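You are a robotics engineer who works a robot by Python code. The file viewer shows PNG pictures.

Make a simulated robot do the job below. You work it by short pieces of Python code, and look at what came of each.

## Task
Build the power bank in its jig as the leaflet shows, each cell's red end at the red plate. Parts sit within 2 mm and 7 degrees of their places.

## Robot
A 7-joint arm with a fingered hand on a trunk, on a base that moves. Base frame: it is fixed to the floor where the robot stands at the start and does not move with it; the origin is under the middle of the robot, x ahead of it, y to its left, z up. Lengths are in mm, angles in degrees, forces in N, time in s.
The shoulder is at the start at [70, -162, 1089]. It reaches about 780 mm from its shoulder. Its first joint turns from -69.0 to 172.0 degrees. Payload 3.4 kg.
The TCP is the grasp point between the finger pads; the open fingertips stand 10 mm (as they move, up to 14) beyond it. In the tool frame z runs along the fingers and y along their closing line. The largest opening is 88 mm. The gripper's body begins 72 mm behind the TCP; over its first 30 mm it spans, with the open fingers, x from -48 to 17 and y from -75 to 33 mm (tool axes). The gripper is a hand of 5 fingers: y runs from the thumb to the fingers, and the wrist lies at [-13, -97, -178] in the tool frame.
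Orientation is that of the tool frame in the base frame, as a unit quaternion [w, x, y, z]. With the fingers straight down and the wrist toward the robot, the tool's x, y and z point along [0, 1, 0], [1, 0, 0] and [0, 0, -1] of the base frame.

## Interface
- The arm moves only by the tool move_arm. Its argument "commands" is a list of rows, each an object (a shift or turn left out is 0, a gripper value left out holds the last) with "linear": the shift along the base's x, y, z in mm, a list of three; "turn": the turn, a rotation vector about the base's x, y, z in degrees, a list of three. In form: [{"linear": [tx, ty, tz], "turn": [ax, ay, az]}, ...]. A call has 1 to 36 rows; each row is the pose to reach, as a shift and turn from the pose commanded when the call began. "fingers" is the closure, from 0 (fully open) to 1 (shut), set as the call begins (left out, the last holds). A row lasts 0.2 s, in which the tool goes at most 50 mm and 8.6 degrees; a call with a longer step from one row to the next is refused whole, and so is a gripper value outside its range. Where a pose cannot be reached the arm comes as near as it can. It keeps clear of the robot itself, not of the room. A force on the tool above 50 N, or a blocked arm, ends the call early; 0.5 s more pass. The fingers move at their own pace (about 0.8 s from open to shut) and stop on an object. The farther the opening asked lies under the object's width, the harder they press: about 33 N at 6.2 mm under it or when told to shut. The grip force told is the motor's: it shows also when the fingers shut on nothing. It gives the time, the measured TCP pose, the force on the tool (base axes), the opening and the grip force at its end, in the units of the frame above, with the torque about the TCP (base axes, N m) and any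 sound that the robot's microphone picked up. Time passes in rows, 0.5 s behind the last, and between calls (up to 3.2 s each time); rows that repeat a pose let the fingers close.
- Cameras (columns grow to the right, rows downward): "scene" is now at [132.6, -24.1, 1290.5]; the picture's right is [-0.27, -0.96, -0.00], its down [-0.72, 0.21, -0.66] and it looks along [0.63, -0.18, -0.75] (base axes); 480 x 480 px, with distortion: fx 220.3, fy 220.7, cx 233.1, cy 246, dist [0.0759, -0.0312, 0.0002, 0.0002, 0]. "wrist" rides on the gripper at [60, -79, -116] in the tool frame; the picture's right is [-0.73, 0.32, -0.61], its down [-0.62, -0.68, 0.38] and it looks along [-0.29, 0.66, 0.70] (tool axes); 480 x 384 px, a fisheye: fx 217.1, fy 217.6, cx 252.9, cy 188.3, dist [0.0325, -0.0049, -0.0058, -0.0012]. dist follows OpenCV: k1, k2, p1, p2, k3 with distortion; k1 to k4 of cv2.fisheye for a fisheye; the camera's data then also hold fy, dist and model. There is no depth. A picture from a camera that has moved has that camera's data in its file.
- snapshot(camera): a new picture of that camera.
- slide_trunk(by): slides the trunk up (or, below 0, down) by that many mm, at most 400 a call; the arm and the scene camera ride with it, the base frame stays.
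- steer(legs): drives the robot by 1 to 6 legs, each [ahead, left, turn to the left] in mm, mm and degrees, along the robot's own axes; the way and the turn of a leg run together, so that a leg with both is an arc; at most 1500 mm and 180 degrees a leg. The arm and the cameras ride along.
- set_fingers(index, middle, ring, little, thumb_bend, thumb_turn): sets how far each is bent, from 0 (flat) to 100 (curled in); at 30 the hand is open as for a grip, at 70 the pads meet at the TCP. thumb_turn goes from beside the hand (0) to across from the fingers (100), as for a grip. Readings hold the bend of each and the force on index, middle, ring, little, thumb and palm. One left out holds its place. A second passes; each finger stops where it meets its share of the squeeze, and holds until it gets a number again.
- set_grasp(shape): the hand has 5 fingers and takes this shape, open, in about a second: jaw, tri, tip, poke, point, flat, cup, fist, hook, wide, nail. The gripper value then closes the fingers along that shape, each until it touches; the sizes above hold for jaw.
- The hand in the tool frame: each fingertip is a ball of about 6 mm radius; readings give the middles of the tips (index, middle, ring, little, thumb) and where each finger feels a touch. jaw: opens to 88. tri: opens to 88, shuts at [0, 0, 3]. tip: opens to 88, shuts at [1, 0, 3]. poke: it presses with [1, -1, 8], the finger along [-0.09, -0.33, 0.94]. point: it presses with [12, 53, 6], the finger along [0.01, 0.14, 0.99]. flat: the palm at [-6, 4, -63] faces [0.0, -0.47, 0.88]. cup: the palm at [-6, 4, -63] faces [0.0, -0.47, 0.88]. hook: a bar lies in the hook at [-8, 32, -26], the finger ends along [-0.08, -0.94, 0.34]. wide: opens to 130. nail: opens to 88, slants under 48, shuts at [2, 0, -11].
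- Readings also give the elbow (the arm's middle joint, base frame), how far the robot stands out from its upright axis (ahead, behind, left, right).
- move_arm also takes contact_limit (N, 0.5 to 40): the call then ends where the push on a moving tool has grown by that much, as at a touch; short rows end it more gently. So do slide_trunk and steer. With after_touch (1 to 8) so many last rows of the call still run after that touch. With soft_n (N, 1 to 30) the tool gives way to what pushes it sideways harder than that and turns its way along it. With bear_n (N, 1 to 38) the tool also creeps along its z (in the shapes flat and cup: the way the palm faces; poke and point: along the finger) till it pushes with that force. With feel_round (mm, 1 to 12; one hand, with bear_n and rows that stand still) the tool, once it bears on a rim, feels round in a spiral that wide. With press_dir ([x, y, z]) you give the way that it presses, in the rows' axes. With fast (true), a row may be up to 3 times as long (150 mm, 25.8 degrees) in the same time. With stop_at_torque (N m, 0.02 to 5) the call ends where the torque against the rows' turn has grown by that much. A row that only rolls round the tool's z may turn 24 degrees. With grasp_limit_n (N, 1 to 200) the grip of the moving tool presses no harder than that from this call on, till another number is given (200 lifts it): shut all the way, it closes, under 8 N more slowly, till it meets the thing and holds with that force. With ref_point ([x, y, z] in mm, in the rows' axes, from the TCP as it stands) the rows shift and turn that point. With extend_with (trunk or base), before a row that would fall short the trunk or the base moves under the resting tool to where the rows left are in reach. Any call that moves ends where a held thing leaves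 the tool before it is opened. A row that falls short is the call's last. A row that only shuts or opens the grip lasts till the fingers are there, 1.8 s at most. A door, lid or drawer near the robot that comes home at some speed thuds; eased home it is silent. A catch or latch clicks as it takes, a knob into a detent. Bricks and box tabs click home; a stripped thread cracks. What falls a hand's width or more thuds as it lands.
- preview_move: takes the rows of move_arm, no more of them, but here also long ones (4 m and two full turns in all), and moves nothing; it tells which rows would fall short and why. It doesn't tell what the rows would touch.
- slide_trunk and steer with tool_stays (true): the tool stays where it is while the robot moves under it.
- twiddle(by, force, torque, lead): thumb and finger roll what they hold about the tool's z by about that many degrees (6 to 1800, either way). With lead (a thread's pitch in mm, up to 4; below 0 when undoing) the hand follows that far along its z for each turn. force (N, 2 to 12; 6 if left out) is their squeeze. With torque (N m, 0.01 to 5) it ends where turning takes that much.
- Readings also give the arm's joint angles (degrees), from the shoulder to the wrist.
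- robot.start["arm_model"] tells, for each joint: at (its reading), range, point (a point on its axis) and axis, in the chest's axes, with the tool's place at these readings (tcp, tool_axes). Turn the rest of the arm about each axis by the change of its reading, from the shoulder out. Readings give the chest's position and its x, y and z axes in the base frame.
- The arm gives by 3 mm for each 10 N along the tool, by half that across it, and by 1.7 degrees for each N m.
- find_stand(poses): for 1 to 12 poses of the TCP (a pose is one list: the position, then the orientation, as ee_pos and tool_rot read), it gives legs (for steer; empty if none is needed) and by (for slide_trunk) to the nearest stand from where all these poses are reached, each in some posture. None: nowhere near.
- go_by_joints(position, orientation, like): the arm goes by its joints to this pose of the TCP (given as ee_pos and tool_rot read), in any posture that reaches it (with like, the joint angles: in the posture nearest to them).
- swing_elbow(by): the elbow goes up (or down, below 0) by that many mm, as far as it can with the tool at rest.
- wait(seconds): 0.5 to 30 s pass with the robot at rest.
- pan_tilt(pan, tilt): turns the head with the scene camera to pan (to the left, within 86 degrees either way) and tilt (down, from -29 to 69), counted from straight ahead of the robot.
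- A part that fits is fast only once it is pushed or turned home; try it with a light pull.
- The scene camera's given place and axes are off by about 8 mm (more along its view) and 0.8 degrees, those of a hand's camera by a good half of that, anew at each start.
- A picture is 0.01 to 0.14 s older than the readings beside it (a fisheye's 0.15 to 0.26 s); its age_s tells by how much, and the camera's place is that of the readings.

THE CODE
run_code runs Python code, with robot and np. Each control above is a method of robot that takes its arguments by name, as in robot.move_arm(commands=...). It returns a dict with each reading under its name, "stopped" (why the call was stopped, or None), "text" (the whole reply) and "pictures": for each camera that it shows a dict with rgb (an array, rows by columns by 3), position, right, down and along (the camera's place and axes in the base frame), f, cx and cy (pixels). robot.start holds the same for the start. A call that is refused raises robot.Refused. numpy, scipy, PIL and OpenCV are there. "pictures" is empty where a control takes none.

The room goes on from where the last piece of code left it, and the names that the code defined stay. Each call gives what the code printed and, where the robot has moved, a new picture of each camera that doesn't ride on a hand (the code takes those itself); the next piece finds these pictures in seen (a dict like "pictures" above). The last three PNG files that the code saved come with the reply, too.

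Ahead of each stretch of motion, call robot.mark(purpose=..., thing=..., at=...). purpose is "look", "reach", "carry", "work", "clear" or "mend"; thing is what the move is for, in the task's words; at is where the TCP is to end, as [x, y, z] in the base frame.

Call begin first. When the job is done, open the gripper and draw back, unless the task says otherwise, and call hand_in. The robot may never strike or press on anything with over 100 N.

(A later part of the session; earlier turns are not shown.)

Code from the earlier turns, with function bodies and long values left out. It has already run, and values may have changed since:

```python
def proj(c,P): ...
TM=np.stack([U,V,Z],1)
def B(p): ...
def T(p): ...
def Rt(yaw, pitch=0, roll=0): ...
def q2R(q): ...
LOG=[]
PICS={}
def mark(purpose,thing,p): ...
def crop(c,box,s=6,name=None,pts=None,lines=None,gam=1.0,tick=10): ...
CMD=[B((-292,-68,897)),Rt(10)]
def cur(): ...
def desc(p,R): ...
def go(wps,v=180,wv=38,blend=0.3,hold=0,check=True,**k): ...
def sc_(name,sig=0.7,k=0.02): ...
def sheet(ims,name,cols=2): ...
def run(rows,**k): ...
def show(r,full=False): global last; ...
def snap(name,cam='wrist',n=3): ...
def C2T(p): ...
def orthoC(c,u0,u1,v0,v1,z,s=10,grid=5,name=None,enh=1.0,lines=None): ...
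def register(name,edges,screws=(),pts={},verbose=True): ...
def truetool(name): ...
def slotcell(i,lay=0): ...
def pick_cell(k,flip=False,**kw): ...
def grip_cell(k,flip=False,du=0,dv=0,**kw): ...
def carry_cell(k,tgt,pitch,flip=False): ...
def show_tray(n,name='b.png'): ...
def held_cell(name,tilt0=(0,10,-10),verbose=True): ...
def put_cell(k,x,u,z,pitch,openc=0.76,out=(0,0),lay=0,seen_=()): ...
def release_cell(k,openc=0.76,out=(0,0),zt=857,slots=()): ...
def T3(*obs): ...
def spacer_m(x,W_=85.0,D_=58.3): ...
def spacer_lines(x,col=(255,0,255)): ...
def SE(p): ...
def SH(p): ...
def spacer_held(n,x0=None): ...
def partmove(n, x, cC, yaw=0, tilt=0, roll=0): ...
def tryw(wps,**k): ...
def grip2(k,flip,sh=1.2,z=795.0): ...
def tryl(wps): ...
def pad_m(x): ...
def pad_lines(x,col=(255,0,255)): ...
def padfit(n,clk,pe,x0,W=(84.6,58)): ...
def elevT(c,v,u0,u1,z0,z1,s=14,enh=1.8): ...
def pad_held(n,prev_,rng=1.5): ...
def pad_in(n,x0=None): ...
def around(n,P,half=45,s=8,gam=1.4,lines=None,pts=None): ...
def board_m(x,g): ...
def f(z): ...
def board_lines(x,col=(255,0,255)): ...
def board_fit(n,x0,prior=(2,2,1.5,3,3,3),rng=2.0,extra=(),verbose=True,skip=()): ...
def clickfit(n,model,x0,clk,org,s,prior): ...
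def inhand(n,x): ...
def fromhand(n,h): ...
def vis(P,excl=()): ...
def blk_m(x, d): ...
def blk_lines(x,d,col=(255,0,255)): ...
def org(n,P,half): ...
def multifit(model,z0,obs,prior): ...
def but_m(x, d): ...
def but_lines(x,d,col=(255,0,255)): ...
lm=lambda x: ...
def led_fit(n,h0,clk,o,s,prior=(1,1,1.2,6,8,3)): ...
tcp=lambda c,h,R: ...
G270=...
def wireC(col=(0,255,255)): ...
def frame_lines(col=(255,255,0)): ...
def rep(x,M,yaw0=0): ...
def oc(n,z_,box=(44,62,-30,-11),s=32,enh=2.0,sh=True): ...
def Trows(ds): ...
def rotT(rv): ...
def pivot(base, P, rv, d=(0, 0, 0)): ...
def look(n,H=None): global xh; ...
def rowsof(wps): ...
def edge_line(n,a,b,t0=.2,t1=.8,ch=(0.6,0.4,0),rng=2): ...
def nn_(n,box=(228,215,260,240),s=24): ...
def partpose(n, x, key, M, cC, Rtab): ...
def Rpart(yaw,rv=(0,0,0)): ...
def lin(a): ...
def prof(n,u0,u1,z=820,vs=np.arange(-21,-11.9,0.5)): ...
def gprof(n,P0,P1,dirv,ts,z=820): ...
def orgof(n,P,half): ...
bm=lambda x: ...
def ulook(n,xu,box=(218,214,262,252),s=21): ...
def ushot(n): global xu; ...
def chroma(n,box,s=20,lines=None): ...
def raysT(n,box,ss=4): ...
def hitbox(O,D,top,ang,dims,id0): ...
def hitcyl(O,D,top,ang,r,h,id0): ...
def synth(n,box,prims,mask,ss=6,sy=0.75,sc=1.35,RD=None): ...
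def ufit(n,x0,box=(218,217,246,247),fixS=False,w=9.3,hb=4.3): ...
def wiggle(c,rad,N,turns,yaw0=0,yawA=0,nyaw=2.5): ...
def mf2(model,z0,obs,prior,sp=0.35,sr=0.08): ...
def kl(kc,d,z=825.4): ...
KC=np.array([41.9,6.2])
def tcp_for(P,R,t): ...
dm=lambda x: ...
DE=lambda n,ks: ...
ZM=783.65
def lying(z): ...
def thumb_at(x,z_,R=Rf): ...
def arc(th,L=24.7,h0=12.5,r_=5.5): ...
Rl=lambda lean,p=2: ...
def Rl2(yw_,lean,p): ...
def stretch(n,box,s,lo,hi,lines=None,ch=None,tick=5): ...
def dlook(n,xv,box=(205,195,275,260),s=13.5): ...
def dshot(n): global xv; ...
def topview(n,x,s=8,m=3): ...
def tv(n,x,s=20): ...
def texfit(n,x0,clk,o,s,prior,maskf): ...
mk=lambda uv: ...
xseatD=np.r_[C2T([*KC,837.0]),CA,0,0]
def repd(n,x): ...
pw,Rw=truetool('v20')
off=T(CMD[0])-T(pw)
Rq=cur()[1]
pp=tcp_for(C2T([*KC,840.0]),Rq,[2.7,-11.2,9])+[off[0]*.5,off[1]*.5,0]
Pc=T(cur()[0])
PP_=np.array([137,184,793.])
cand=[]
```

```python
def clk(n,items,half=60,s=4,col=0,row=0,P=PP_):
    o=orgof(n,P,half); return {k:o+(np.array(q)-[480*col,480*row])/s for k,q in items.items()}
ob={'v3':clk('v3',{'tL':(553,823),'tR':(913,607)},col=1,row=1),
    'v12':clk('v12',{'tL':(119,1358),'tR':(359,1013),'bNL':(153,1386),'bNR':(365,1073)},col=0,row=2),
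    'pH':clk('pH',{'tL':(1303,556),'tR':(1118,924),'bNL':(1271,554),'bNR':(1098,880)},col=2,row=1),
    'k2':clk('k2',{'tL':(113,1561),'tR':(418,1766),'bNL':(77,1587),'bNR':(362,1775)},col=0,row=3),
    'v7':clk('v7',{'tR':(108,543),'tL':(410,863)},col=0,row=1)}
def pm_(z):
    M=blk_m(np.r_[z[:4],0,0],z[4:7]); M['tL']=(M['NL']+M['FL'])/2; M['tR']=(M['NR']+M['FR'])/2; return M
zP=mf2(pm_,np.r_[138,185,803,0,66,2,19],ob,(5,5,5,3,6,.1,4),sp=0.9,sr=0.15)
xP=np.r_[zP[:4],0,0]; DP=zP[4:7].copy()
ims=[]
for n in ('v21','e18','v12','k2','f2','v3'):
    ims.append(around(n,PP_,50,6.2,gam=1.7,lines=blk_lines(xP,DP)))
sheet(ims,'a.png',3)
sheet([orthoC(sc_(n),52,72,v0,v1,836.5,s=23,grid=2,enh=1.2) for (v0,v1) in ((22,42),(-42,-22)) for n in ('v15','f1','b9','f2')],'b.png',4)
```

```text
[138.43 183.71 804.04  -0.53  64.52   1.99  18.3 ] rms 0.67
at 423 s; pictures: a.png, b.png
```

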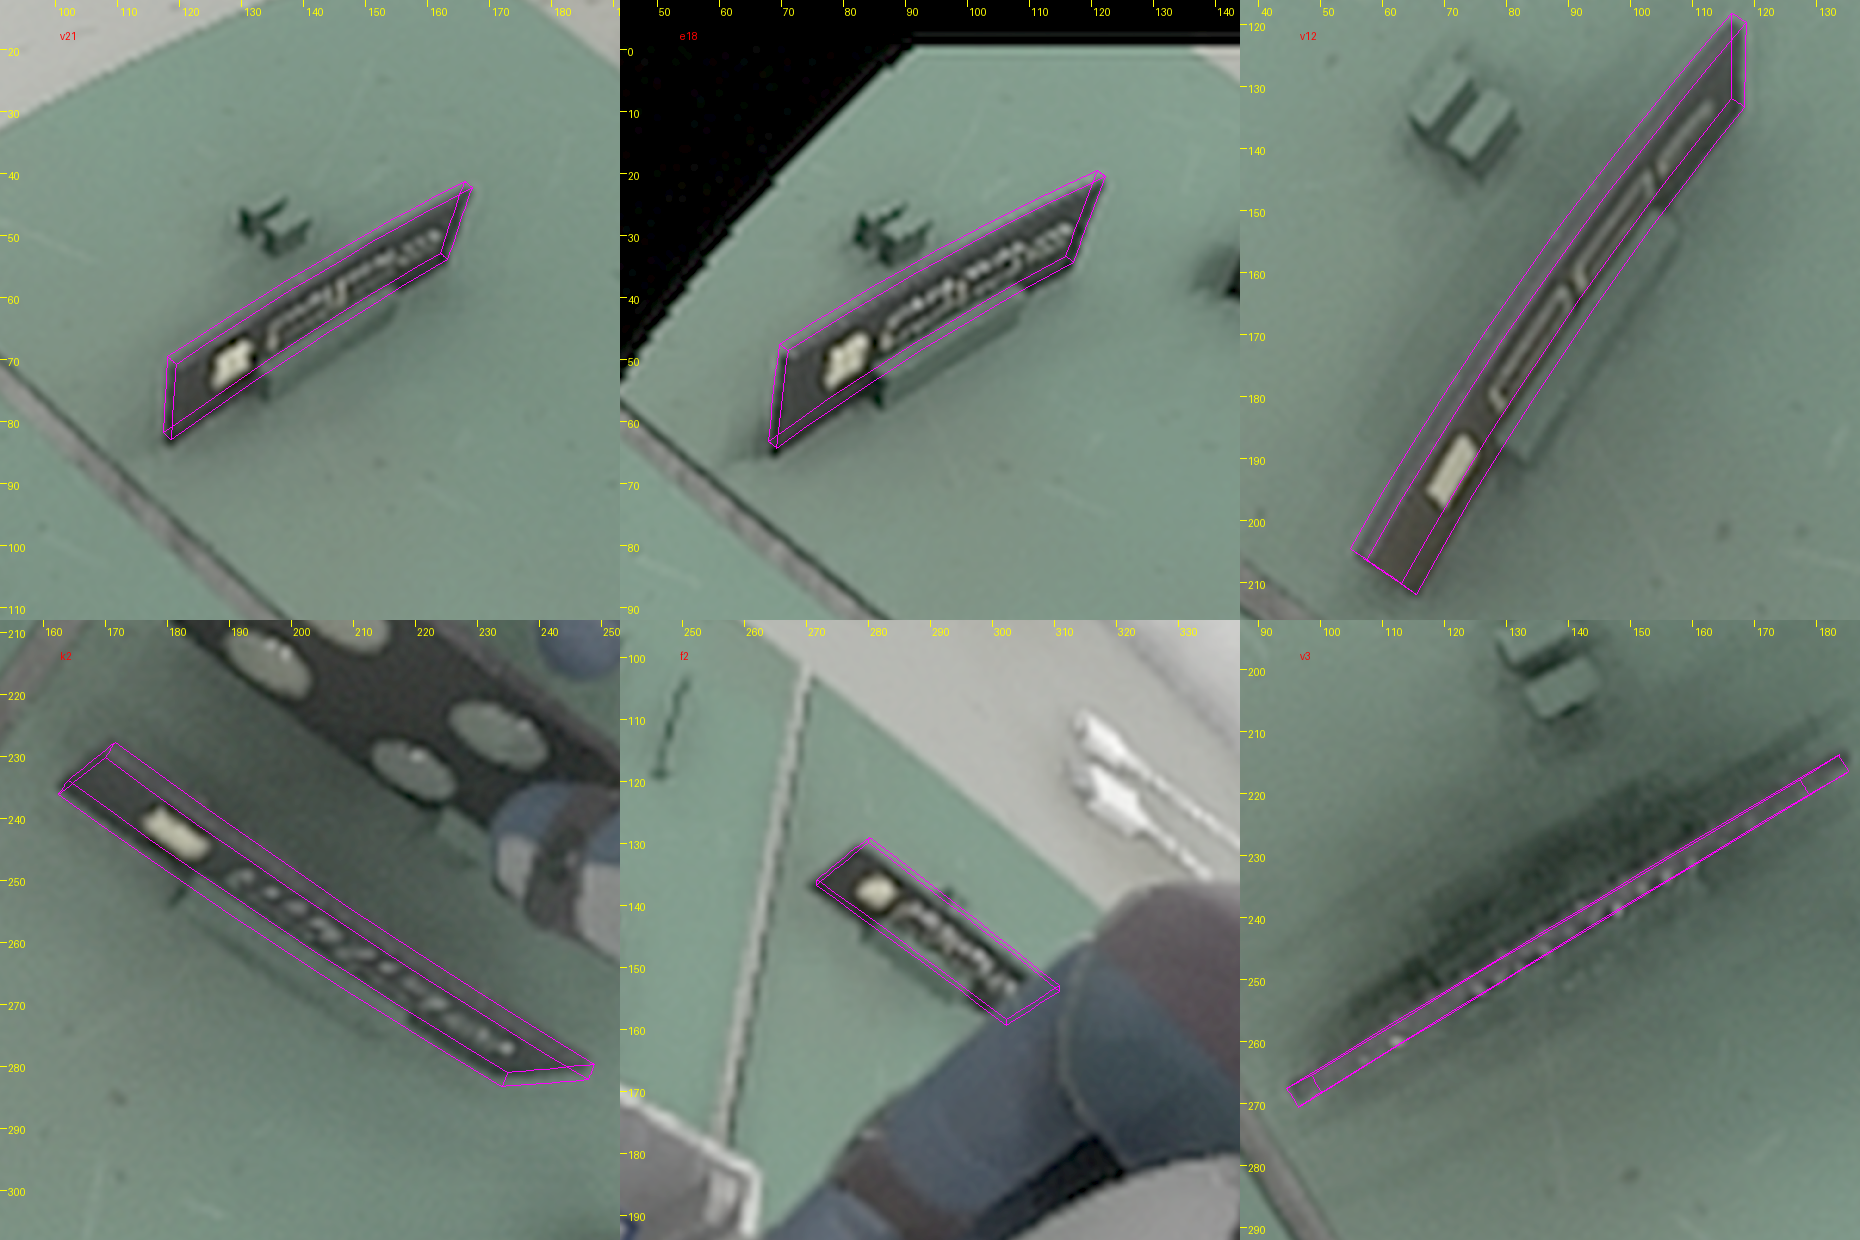

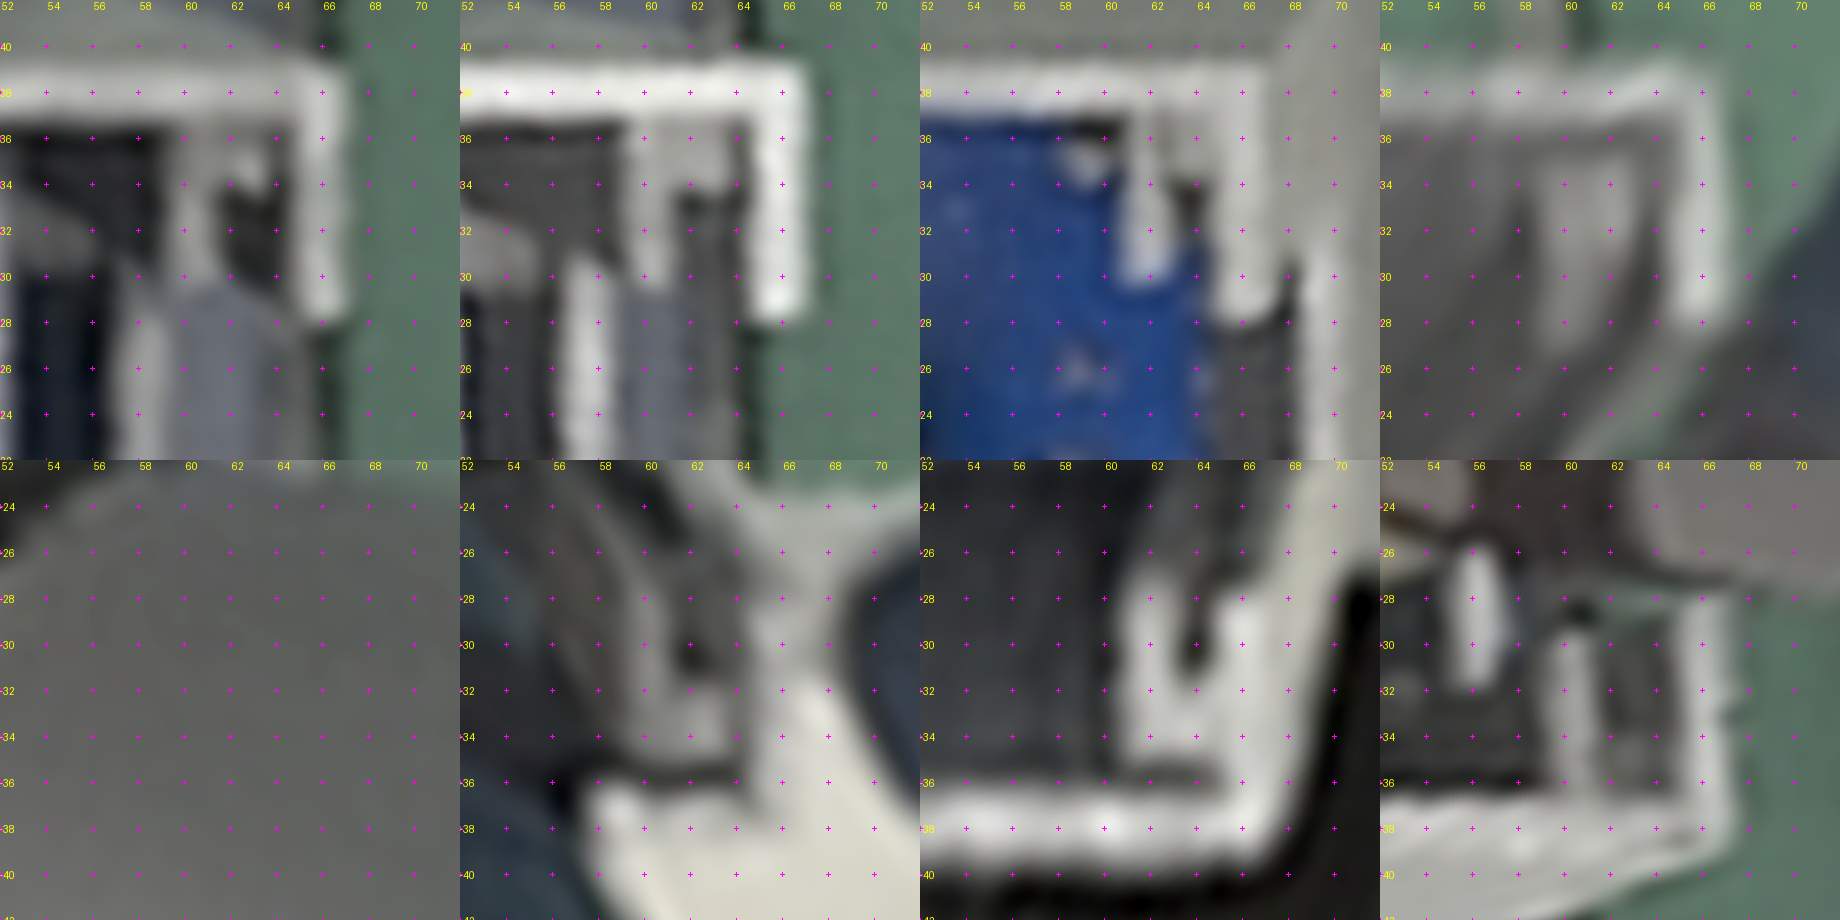

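```python
for t in LOG:
    d={l.split(':')[0]:l.split(':',1)[1] for l in t.split('\n') if ':' in l}
    if 28<float(d['time'])<75: print(d['time'],desc(np.array(eval(d['ee_pos'])),q2R(eval(d['tool_rot']))),d['shape'],d['finger_gap'],d['finger forces'],[eval(d['fingertips'])[i] for i in (0,1,4)],(np.array(eval(d['wrist_force']))@TM).round(1))
gP=np.array([138.4,183.7,803.5])
w1=[([60,20,866],Rt(262,10)),([70,35,892],Rt(205,2)),([80,55,895],Rt(140,-5))]
w2=[([105,110,880],Rt(75,-3)),([134,175,845],Rt(8,-2)),(gP+[0,0,18],Rt(-0.5,-2))]
print(tryl(w1+w2+[(gP,Rt(-0.5,-2)),(gP+[0,0,30],Rt(-0.5,-2)),([100,90,875],Rt(50,-2)),([65,14,865],Rt(89.5,-2)),([65,14,838],Rt(89.5,-2))]))
```

```text
29.8 [152.7 207.4 847.6] yaw -0.7 p 0.4 r 0.2  tri  30.8  [0.1, 0.1, 0.0, 0.0, 0.0, 0.0] [[6.1, 20.5, 3.4], [-7.2, 20.6, 3.5], [-0.6, -21.5, 1.5]] [-0.2  0.5  0.8]
 31.0 [150.2 208.6 819.6] yaw -0.7 p 0.4 r 0.1  tri  14.9  [0.0, 0.0, 0.0, 0.0, 0.1, 0.0] [[6.3, 12.9, 3.1], [-7.5, 13.5, 3.1], [0.1, -13.4, 2.3]] [-0.  -0.2  1. ]
 33.3 [150.1 209.  819.2] yaw -0.6 p 0.3 r 0.2  tri  0.1  [12.0, 10.8, 0.0, 0.0, 18.4, 0.0] [[1.5, 3.9, 2.5], [-7.1, 3.1, 2.9], [0.5, -5.8, 2.3]] [-1.9  1.8  0.2]
 35.1 [149.1 210.4 883.8] yaw -0.7 p 0.4 r 0.1  tri  0.1  [7.2, 10.6, 0.0, 0.0, 17.9, 0.0] [[8.0, 5.1, 2.8], [-6.8, 3.5, 3.5], [0.5, -4.7, 1.2]] [ 0.5  0.3 -0.2]
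 40.8 [-15.6 -22.6 877.5] yaw -176.4 p -18.1 r -1.0  tri  0.1  [8.4, 9.3, 0.0, 0.1, 17.9, 0.0] [[8.0, 5.1, 2.8], [-6.8, 2.1, 1.9], [1.2, -4.9, 0.9]] [-0.5 -0.2 -1. ]
 42.4 [-15.7 -17.4 871.4] yaw -172.1 p -9.4 r 1.4  tri  0.1  [8.2, 9.5, 0.0, 0.1, 17.8, 0.1] [[6.9, 4.8, 3.1], [-7.6, 3.4, 2.9], [0.6, -4.7, 0.8]] [-0.  -0.4  0.2]
 45.5 [-15.2 -20.1 865.2] yaw -173.2 p -10.4 r 2.1  tri  0.1  [9.3, 9.0, 0.0, 0.0, 18.2, 0.1] [[6.5, 3.5, 1.7], [-9.1, 1.8, 3.2], [-0.8, -6.1, 1.3]] [-0.9 -0.9  1.5]
 49.0 [-14.1 -20.9 860. ] yaw -174.3 p -8.9 r -3.8  tri  0.1  [8.6, 9.0, 0.0, 0.1, 17.9, 0.0] [[6.5, 3.5, 1.7], [-7.8, 3.1, 2.7], [-0.8, -6.1, 1.3]] [0.8 0.6 0.5]
 50.7 [-15.5 -21.1 845.3] yaw -174.9 p -11.2 r -2.7  tri  0.1  [8.5, 10.3, 0.1, 0.0, 17.9, 0.0] [[8.8, 5.0, 2.9], [-7.8, 3.1, 2.7], [-0.8, -6.1, 1.3]] [ 0.5 -0.4  1.6]
 52.0 [-15.6 -20.8 845. ] yaw -174.9 p -11.0 r -2.8  tri  24.0  [0.1, 0.1, 0.0, 0.0, 0.1, 0.1] [[8.2, 18.8, 3.0], [-6.7, 19.2, 2.4], [0.4, -18.5, 2.4]] [ 0.  -0.3  0.7]
 52.8 [-15.7 -33.9 847.5] yaw -174.8 p -11.1 r -2.7  tri  24.1  [0.0, 0.0, 0.1, 0.1, 0.0, 0.0] [[7.2, 18.0, 3.0], [-6.7, 19.2, 2.4], [0.4, -18.5, 2.4]] [ 0.2 -0.4  0.4]
 54.3 [-17.  -34.3 837.6] yaw -174.7 p -10.9 r -2.3  tri  26.8  [0.0, 0.0, 0.0, 0.0, 1.1, 0.1] [[7.2, 18.0, 3.0], [-6.7, 19.2, 2.4], [-0.2, -19.4, 1.7]] [-0.8  1.1 -0.3]
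 60.4 [-189.5  168.1  845.5] yaw -1.0 p 0.0 r 0.2  tri  25.7  [0.1, 0.0, 0.1, 0.1, 0.1, 0.0] [[7.2, 18.0, 3.0], [-6.7, 19.2, 2.4], [0.4, -19.1, 2.5]] [-0.2  0.5  0.7]
 62.4 [-189.9  167.2  818.3] yaw -0.7 p 0.0 r 0.2  tri  15.6  [0.1, 0.0, 0.0, 0.1, 0.0, 0.0] [[7.5, 13.7, 4.1], [-7.2, 13.8, 2.7], [0.2, -16.0, 2.0]] [ 0.8 -0.2  0.8]
 63.9 [-190.6  167.4  818.1] yaw -0.7 p 0.0 r 0.2  tri  1.1  [8.9, 9.2, 0.1, 0.1, 17.1, 0.1] [[1.8, 4.9, 2.9], [-8.6, 4.1, 3.1], [-1.3, -5.3, 0.9]] [-1.   1.8 -0.3]
 66.9 [-14.6  55.5 886.7] yaw -0.2 p -0.0 r 0.3  tri  0.3  [9.3, 8.2, 0.1, 0.0, 17.4, 0.1] [[3.4, 5.2, 2.8], [-9.3, 2.5, 2.6], [-1.2, -4.0, 1.9]] [ 0.  -0.1 -0.1]
 69.5 [-19.3  45.9 872.9] yaw 4.9 p -8.5 r 1.0  tri  0.0  [9.7, 8.8, 0.1, 0.1, 18.4, 0.0] [[6.3, 5.0, 3.2], [-8.6, 3.9, 3.5], [0.5, -5.8, 1.9]] [ 0.  -0.8 -0.3]
 71.2 [-19.   44.4 871.7] yaw 9.6 p -9.5 r 0.8  tri  0.0  [8.6, 10.2, 0.0, 0.1, 17.7, 0.0] [[4.7, 3.0, 3.2], [-5.7, 3.2, 2.2], [-1.1, -5.9, 2.0]] [-0.1 -0.3  1.8]
 73.1 [-16.3  37.7 873.7] yaw -1.3 p -8.7 r 0.0  tri  0.0  [9.1, 8.5, 0.0, 0.1, 17.5, 0.0] [[3.6, 4.4, 3.6], [-8.2, 3.2, 2.6], [0.4, -6.5, 1.3]] [-1.3 -0.8 -0.2]
 74.9 [-15.3  41.  870. ] yaw 3.8 p -9.2 r 0.9  tri  0.0  [6.9, 9.3, 0.0, 0.0, 16.4, 0.0] [[4.6, 4.2, 3.2], [-7.7, 4.1, 3.4], [-0.8, -5.2, 1.0]] [-0.7 -0.7 -0.3]
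every row is in reach
at 423 s; pictures: scene
```

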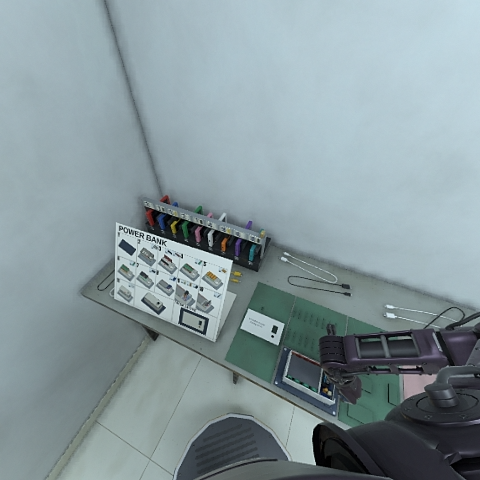

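```python
RPk=Rt(-0.5,-8); gP=tcp_for(xP[:3]-[0,0,4.2],RPk,[-0.3,-0.5,2.4]); print(gP)
w2=[([105,110,880],Rt(75,-5)),([134,175,847],Rt(8,-8)),(gP+[0,0,20],RPk)]
RPp=Rt(89.5,-8)
print(tryl(w1+w2+[(gP,RPk),(gP+[0,0,30],RPk),([100,90,875],Rt(50,-8)),([65,14,865],RPp),([65,14,838],RPp)]))
mark('reach','port plate',gP)
r=go(w1,wv=42)
snap('g1',n=4)
r=robot.set_grasp(shape='tri'); show(r)
r=go(w2,wv=42,hold=1,fingers=0.74,grasp_limit_n=200)
snap('g2',n=5); print(last['fingertips'])
sheet([around('g2',xP[:3]-[0,0,6],58,8,gam=1.6),around('g2',xP[:3]-[0,0,6],58,8,gam=1.6,lines=blk_lines(xP,DP))],'a.png',2); print(orgof('g2',xP[:3]-[0,0,6],58))
around('g1',C2T([45,0,830]),50,10,gam=1.4).save('b.png')
```

```text
[138.12790605 183.87205978 802.28327189]
every row is in reach
t 426.7 [ 79.4  56.2 895.2] yaw 140.1 p -4.8 r 0.5 F [ 0.3 -0.2 -0.2] gap 18.1 gf 0.1 ff [0.1, 0.0, 0.0, 0.0, 0.0, 0.0] q [14, 82, -72, 86, -42, 52, 43]
g1 cam-implied tool [ 78.2  56.8 895.7] yaw 139.9 p -4.7 r 0.4 | cmd [ 80.  55. 895.] yaw 140.0 p -5.0 r 0.0
t 427.6 [ 79.6  55.9 894.9] yaw 140.1 p -4.8 r 0.5 F [-0.3  0.2  0.6] gap 79.2 gf 0.0 ff [0.0, 0.0, 0.1, 0.0, 0.0, 0.0] q [13, 82, -72, 86, -42, 52, 43]
t 431.9 [138.6 183.  822.9] yaw -0.2 p -7.7 r 0.6 F [ 0.5  0.3 -0.9] gap 19.5 gf 0.2 ff [0.1, 0.0, 0.0, 0.0, 0.0, 0.0] q [-12, 70, -55, 84, 149, 39, -37]
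g2 cam-implied tool [138.7 182.8 822.6] yaw -0.3 p -7.7 r 0.7 | cmd [138.1 183.9 822.3] yaw -0.5 p -8.0 r -0.0
[[7.7, 17.1, 3.3], [-7.7, 17.1, 2.4], [-21.1, -5.4, -47.1], [-30.6, -7.2, -51.5], [-0.5, -18.0, 2.5]]
[172 181]
at 432 s; pictures: scene, a.png, b.png
```

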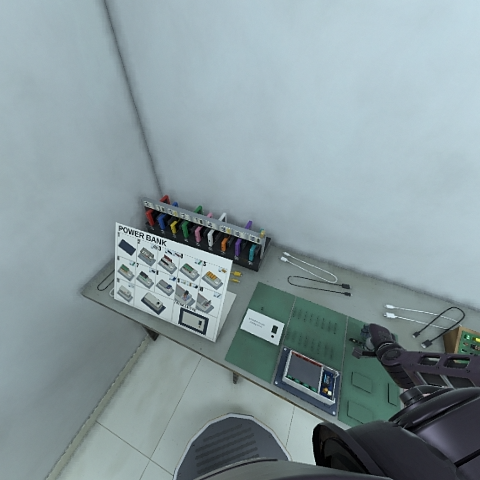

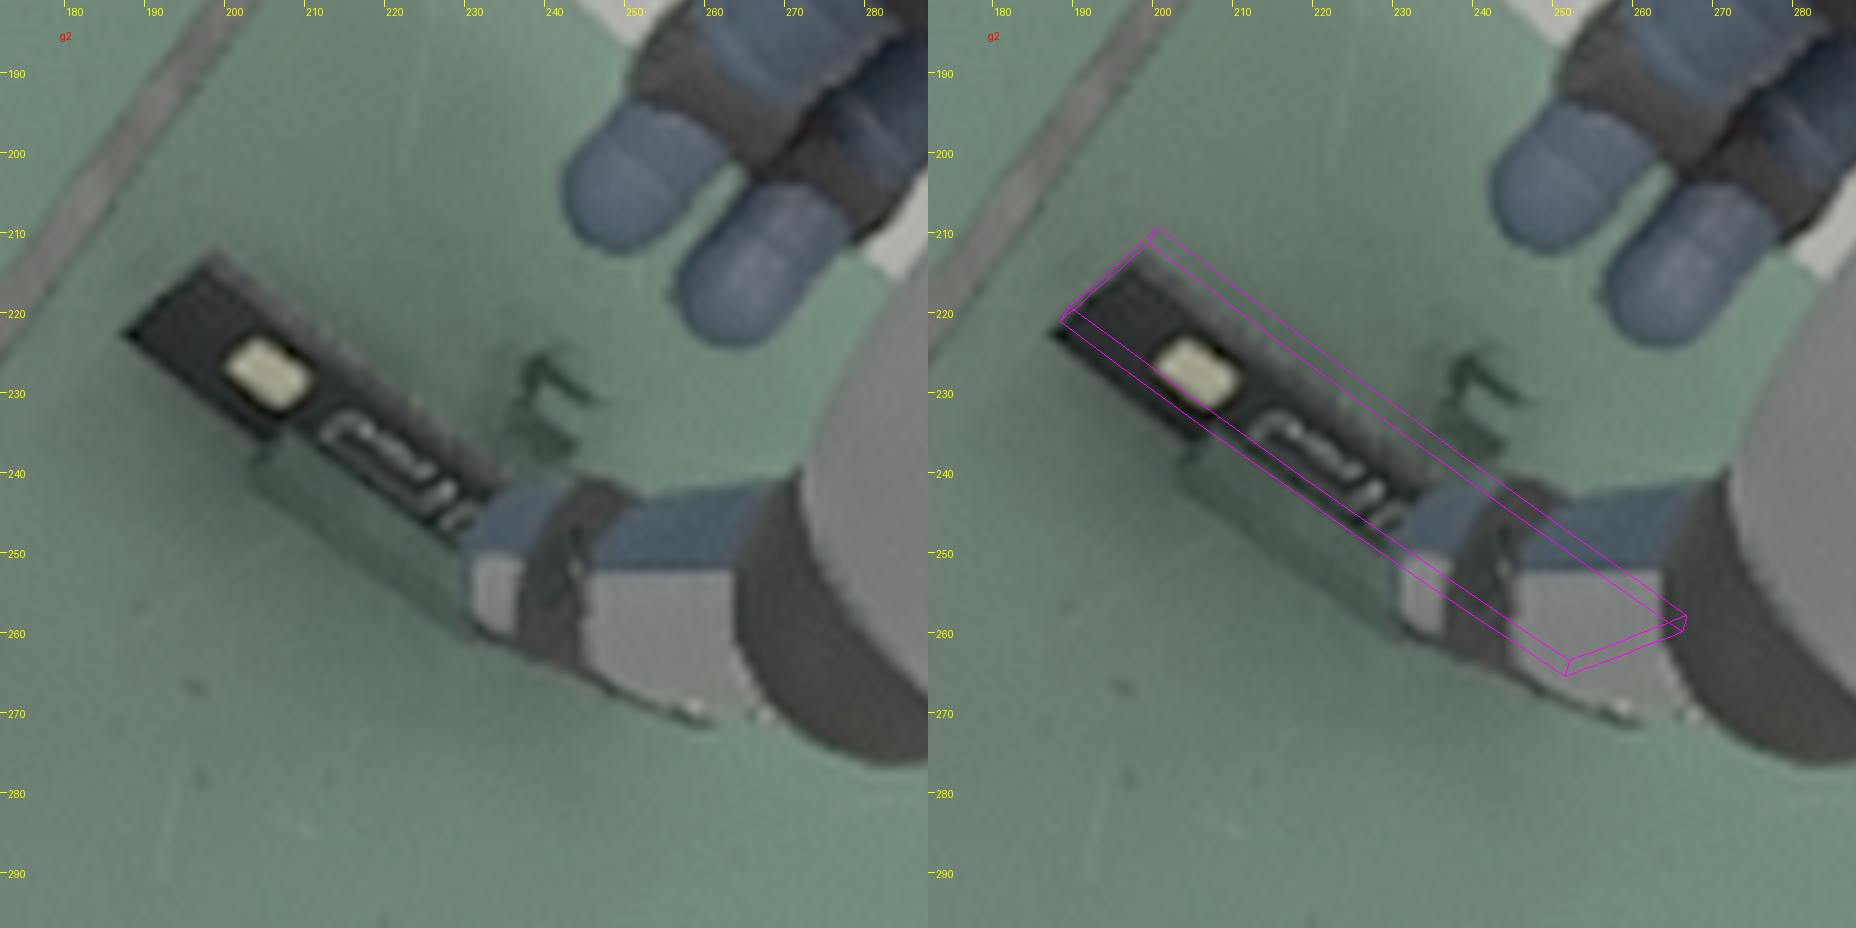

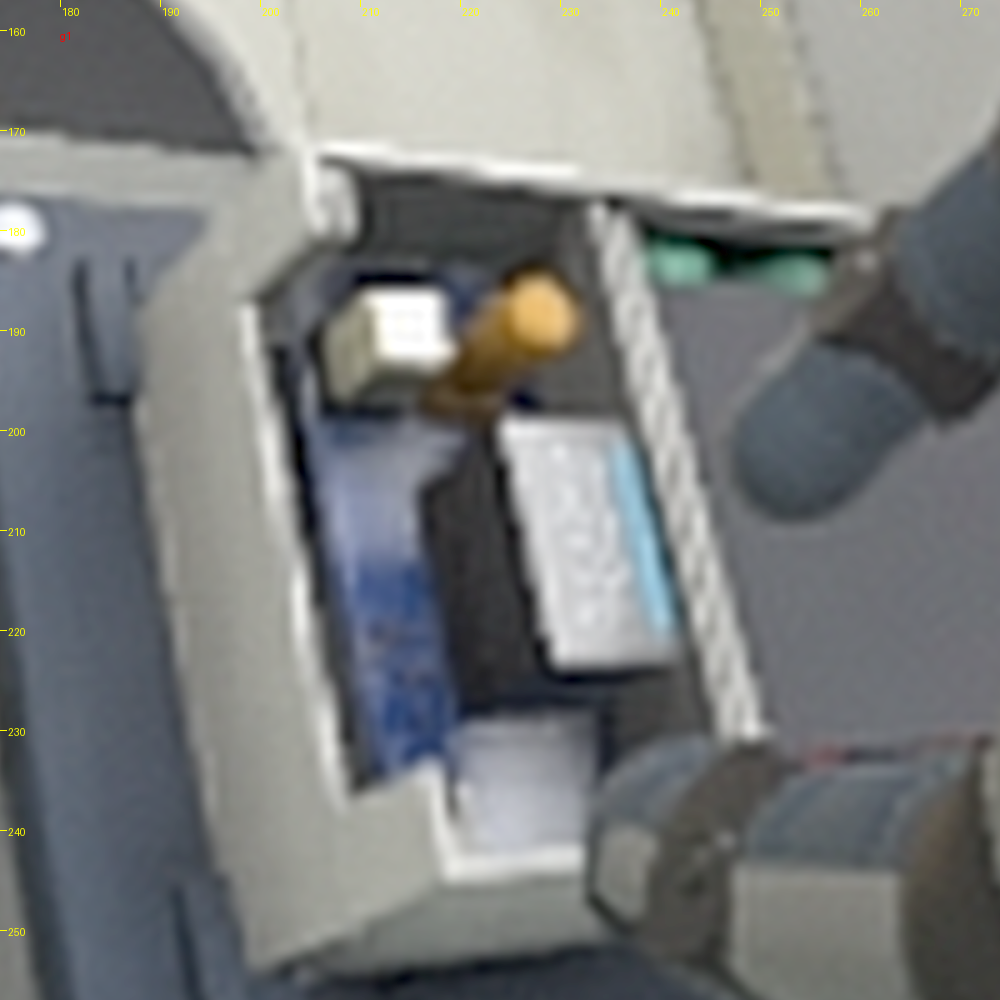

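```python
ob['g2']={k:np.array([172,181])+np.array(q)/8 for k,q in {'FL':(215,248),'bNL':(120,333)}.items()}
zP=mf2(pm_,np.r_[138,185,803,0,66,2,19],ob,(5,5,5,3,6,.1,4),sp=0.9,sr=0.15)
zP2=mf2(lambda z:pm_(np.r_[z[:6],z[2]-ZM]),np.r_[138,185,803,0,66,2],ob,(5,5,5,3,6,.1),sp=0.9,sr=0.15)
DP=np.array([64.8,2.0,18.6]); plm=lambda x:blk_m(x,DP)
x1=clickfit('g2',plm,np.r_[zP2[:2],802.6,-0.5,0,0],{'FL':(215,248),'bNL':(120,333)},(172,181),8,(3,3,.01,.01,.01,.01))
pw,Rw=truetool('g2'); g2_=tcp_for(x1[:3]-[0,0,4.2],RPk,[-0.3,-0.5,2.4]); g2c=T(CMD[0])+(g2_-T(pw))*[1,1,0]+[0,0,g2_[2]-T(CMD[0])[2]]; print(g2_,g2c)
r=go([(g2c+[0,0,8],RPk)],v=60)
r=go([(g2c,RPk)],v=22,contact_limit=2,fingers=0.84)
snap('g3',n=5); print(last['fingertips'])
sheet([crop(sc_('g3'),(185,170,295,280),8.5,gam=1.6),crop(sc_('g3'),(185,170,295,280),8.5,gam=1.6,lines=blk_lines(x1,DP))],'a.png',2)
```

```text
[138.62 183.75 802.62  -0.5   65.15   1.98  18.23] rms 0.67
[138.76 183.93 801.99  -0.5   65.45   1.98] rms 0.68
clickfit [138.49 182.47 802.6   -0.5    0.     0.  ] max res px 0.54
[138.19391842 182.63766857 800.84619207] [137.67619341 183.52457854 800.84619207]
t 432.9 [137.8 184.4 810. ] yaw -0.1 p -7.7 r 0.5 F [ 0.2 -0.5  0.8] gap 19.5 gf 0.0 ff [0.1, 0.1, 0.0, 0.0, 0.1, 0.0] q [-11, 67, -55, 80, 148, 38, -37]
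t 434.1 [137.7 184.1 801.3] yaw -0.1 p -7.7 r 0.5 F [ 0.1 -0.2  0.1] gap 13.7 gf 0.0 ff [0.0, 0.1, 0.0, 0.1, 0.1, 0.1] q [-10, 66, -55, 78, 147, 37, -37]
g3 cam-implied tool [137.2 182.6 801.9] yaw -0.2 p -7.7 r 0.5 | cmd [137.7 183.5 800.8] yaw -0.5 p -8.0 r -0.0
[[7.4, 13.5, 4.2], [-7.8, 13.0, 3.3], [-20.9, -5.6, -46.4], [-31.1, -7.4, -50.5], [0.2, -14.0, 2.4]]
at 434 s; pictures: scene, a.png
```

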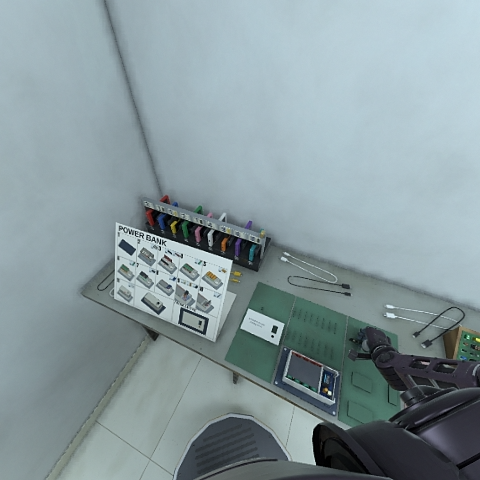

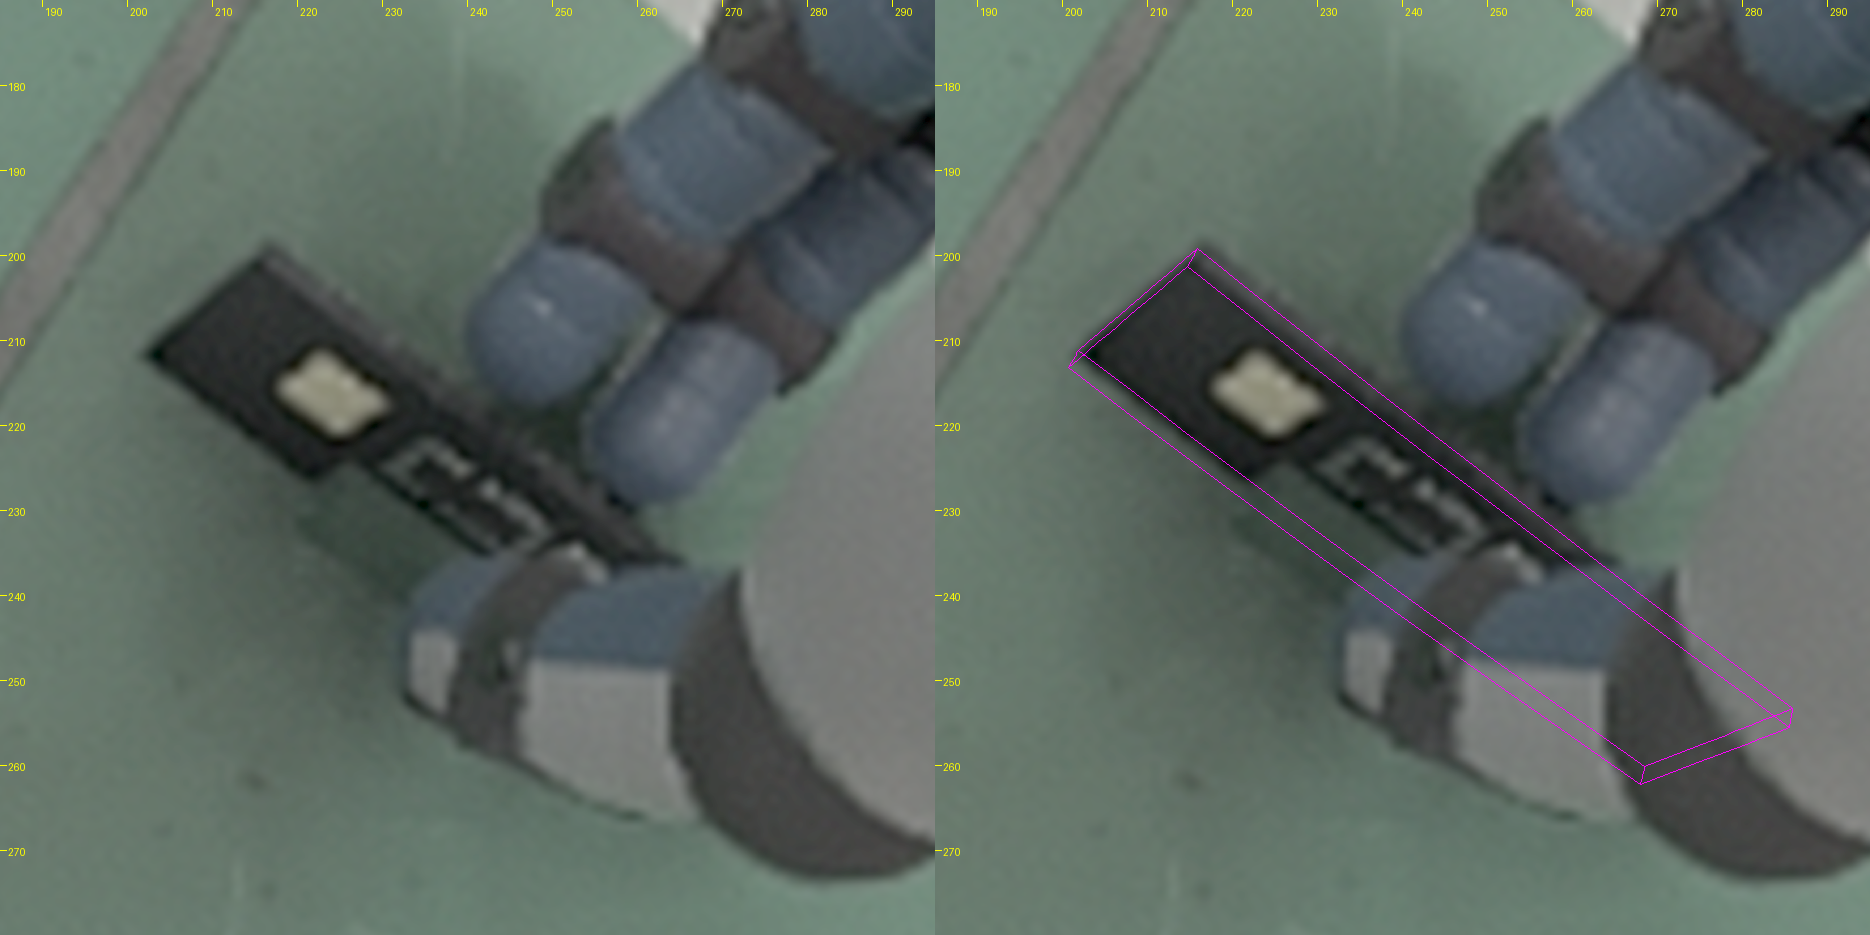

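```python
r=run(Trows([[0,0,0]]*3),fingers=1.0,grasp_limit_n=8); print(last['fingertips'])
snap('g4',n=4)
sheet([crop(sc_('g4'),(185,170,295,280),8.5,gam=1.6),crop(sc_('g4'),(185,170,295,280),8.5,gam=1.6,lines=blk_lines(x1,DP))],'a.png',2)
```

```text
t 435.7 [137.5 184.3 800.8] yaw -0.1 p -7.7 r 0.5 F [-0.5  0.9  0.3] gap 0.0 gf 7.8 ff [5.3, 2.9, 0.1, 0.1, 7.3, 0.0] q [-10, 66, -55, 78, 146, 37, -37]
    mean force: [0.35, -0.3, -0.04]
    touch: [[7.2, -0.1, 4.2], [-7.8, 0.3, 2.4], -, -, [0.1, -1.7, 2.2]]
[[7.3, 2.9, 3.9], [-6.5, 3.8, 2.4], [-21.5, -5.5, -50.0], [-30.0, -6.5, -54.7], [0.9, -6.8, 3.0]]
g4 cam-implied tool [137.  182.6 801.5] yaw -0.2 p -7.7 r 0.5 | cmd [137.7 183.5 800.8] yaw -0.5 p -8.0 r -0.0
at 436 s; pictures: scene, a.png
```

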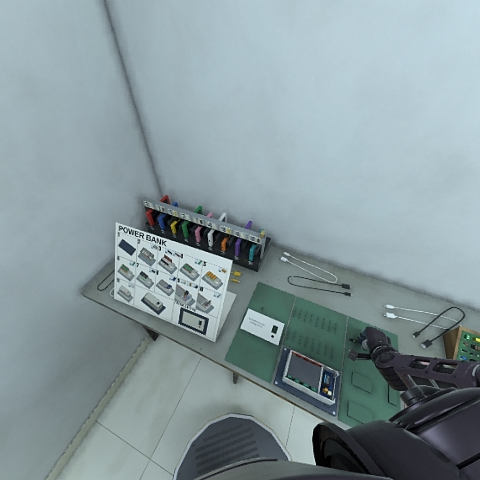

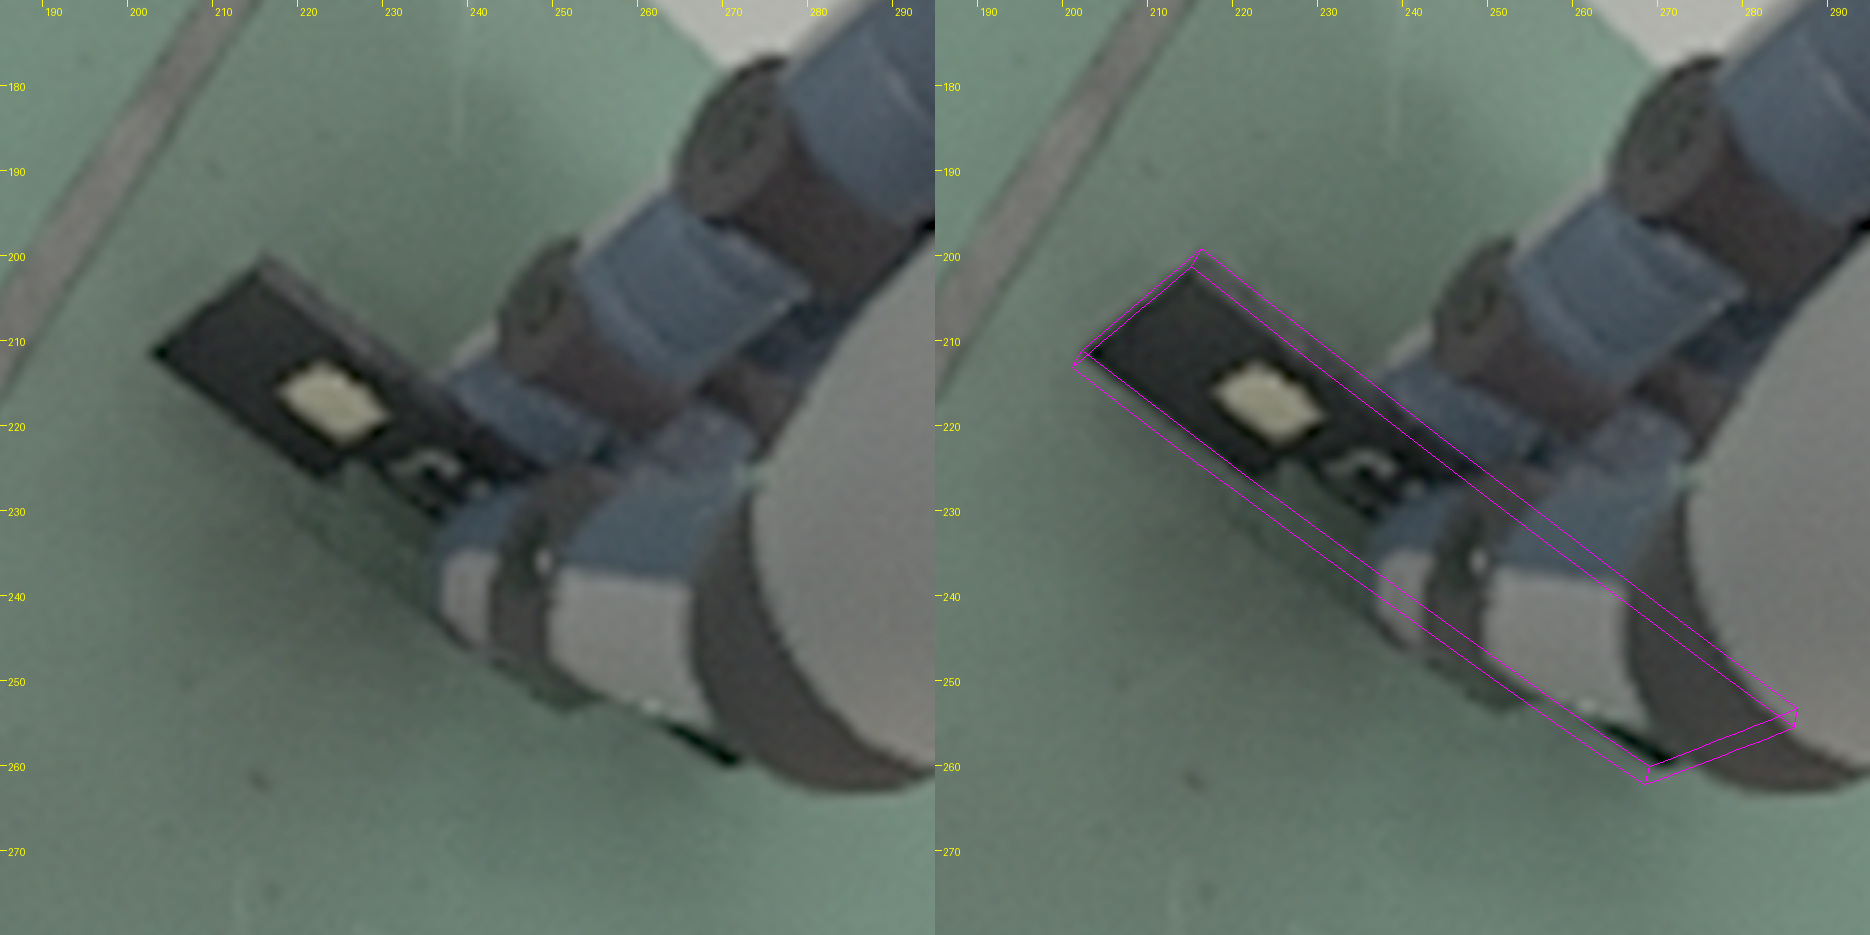

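```python
mark('carry','port plate',[65.5,13.5,843])
r=run(Trows([[0,0,4],[0,0,11],[0,0,20],[-2,-4,30],[-2,-4,30]])); print(last['fingertips'])
x4=clickfit('g4',plm,x1,{'FL':(267,252),'bNL':(148,353),'bNR':(738,767)},(185,170),8.5,(2,2,.3,2,1,8)); HP=inhand('g4',x4)
snap('g5',n=8); xp=fromhand('g5',HP)
sheet([crop(sc_('g5'),(190,185,295,275),9,gam=1.6),crop(sc_('g5'),(190,185,295,275),9,gam=1.6,lines=blk_lines(xp,DP))],'a.png',2)
```

```text
t 437.7 [135.6 180.5 830.5] yaw -0.1 p -7.7 r 0.5 F [-0.5  1.1  0.3] gap 0.0 gf 8.4 ff [4.2, 3.3, 0.0, 0.1, 7.4, 0.0] q [-12, 72, -55, 87, 150, 41, -38]
    touch: [[7.5, -0.5, 3.2], [-7.1, -0.5, 2.9], -, -, [-0.3, -1.6, 2.8]]
[[7.3, 2.9, 3.9], [-6.5, 3.8, 2.4], [-22.1, -4.2, -55.3], [-31.5, -5.1, -59.1], [0.9, -6.8, 3.0]]
clickfit [138.75 182.77 802.8   -0.68  -1.8    6.49] max res px 0.91
g5 cam-implied tool [136.7 180.6 831.7] yaw -0.2 p -7.8 r 0.6 | cmd [135.7 179.5 830.8] yaw -0.5 p -8.0 r -0.0
at 438 s; pictures: scene, a.png
```

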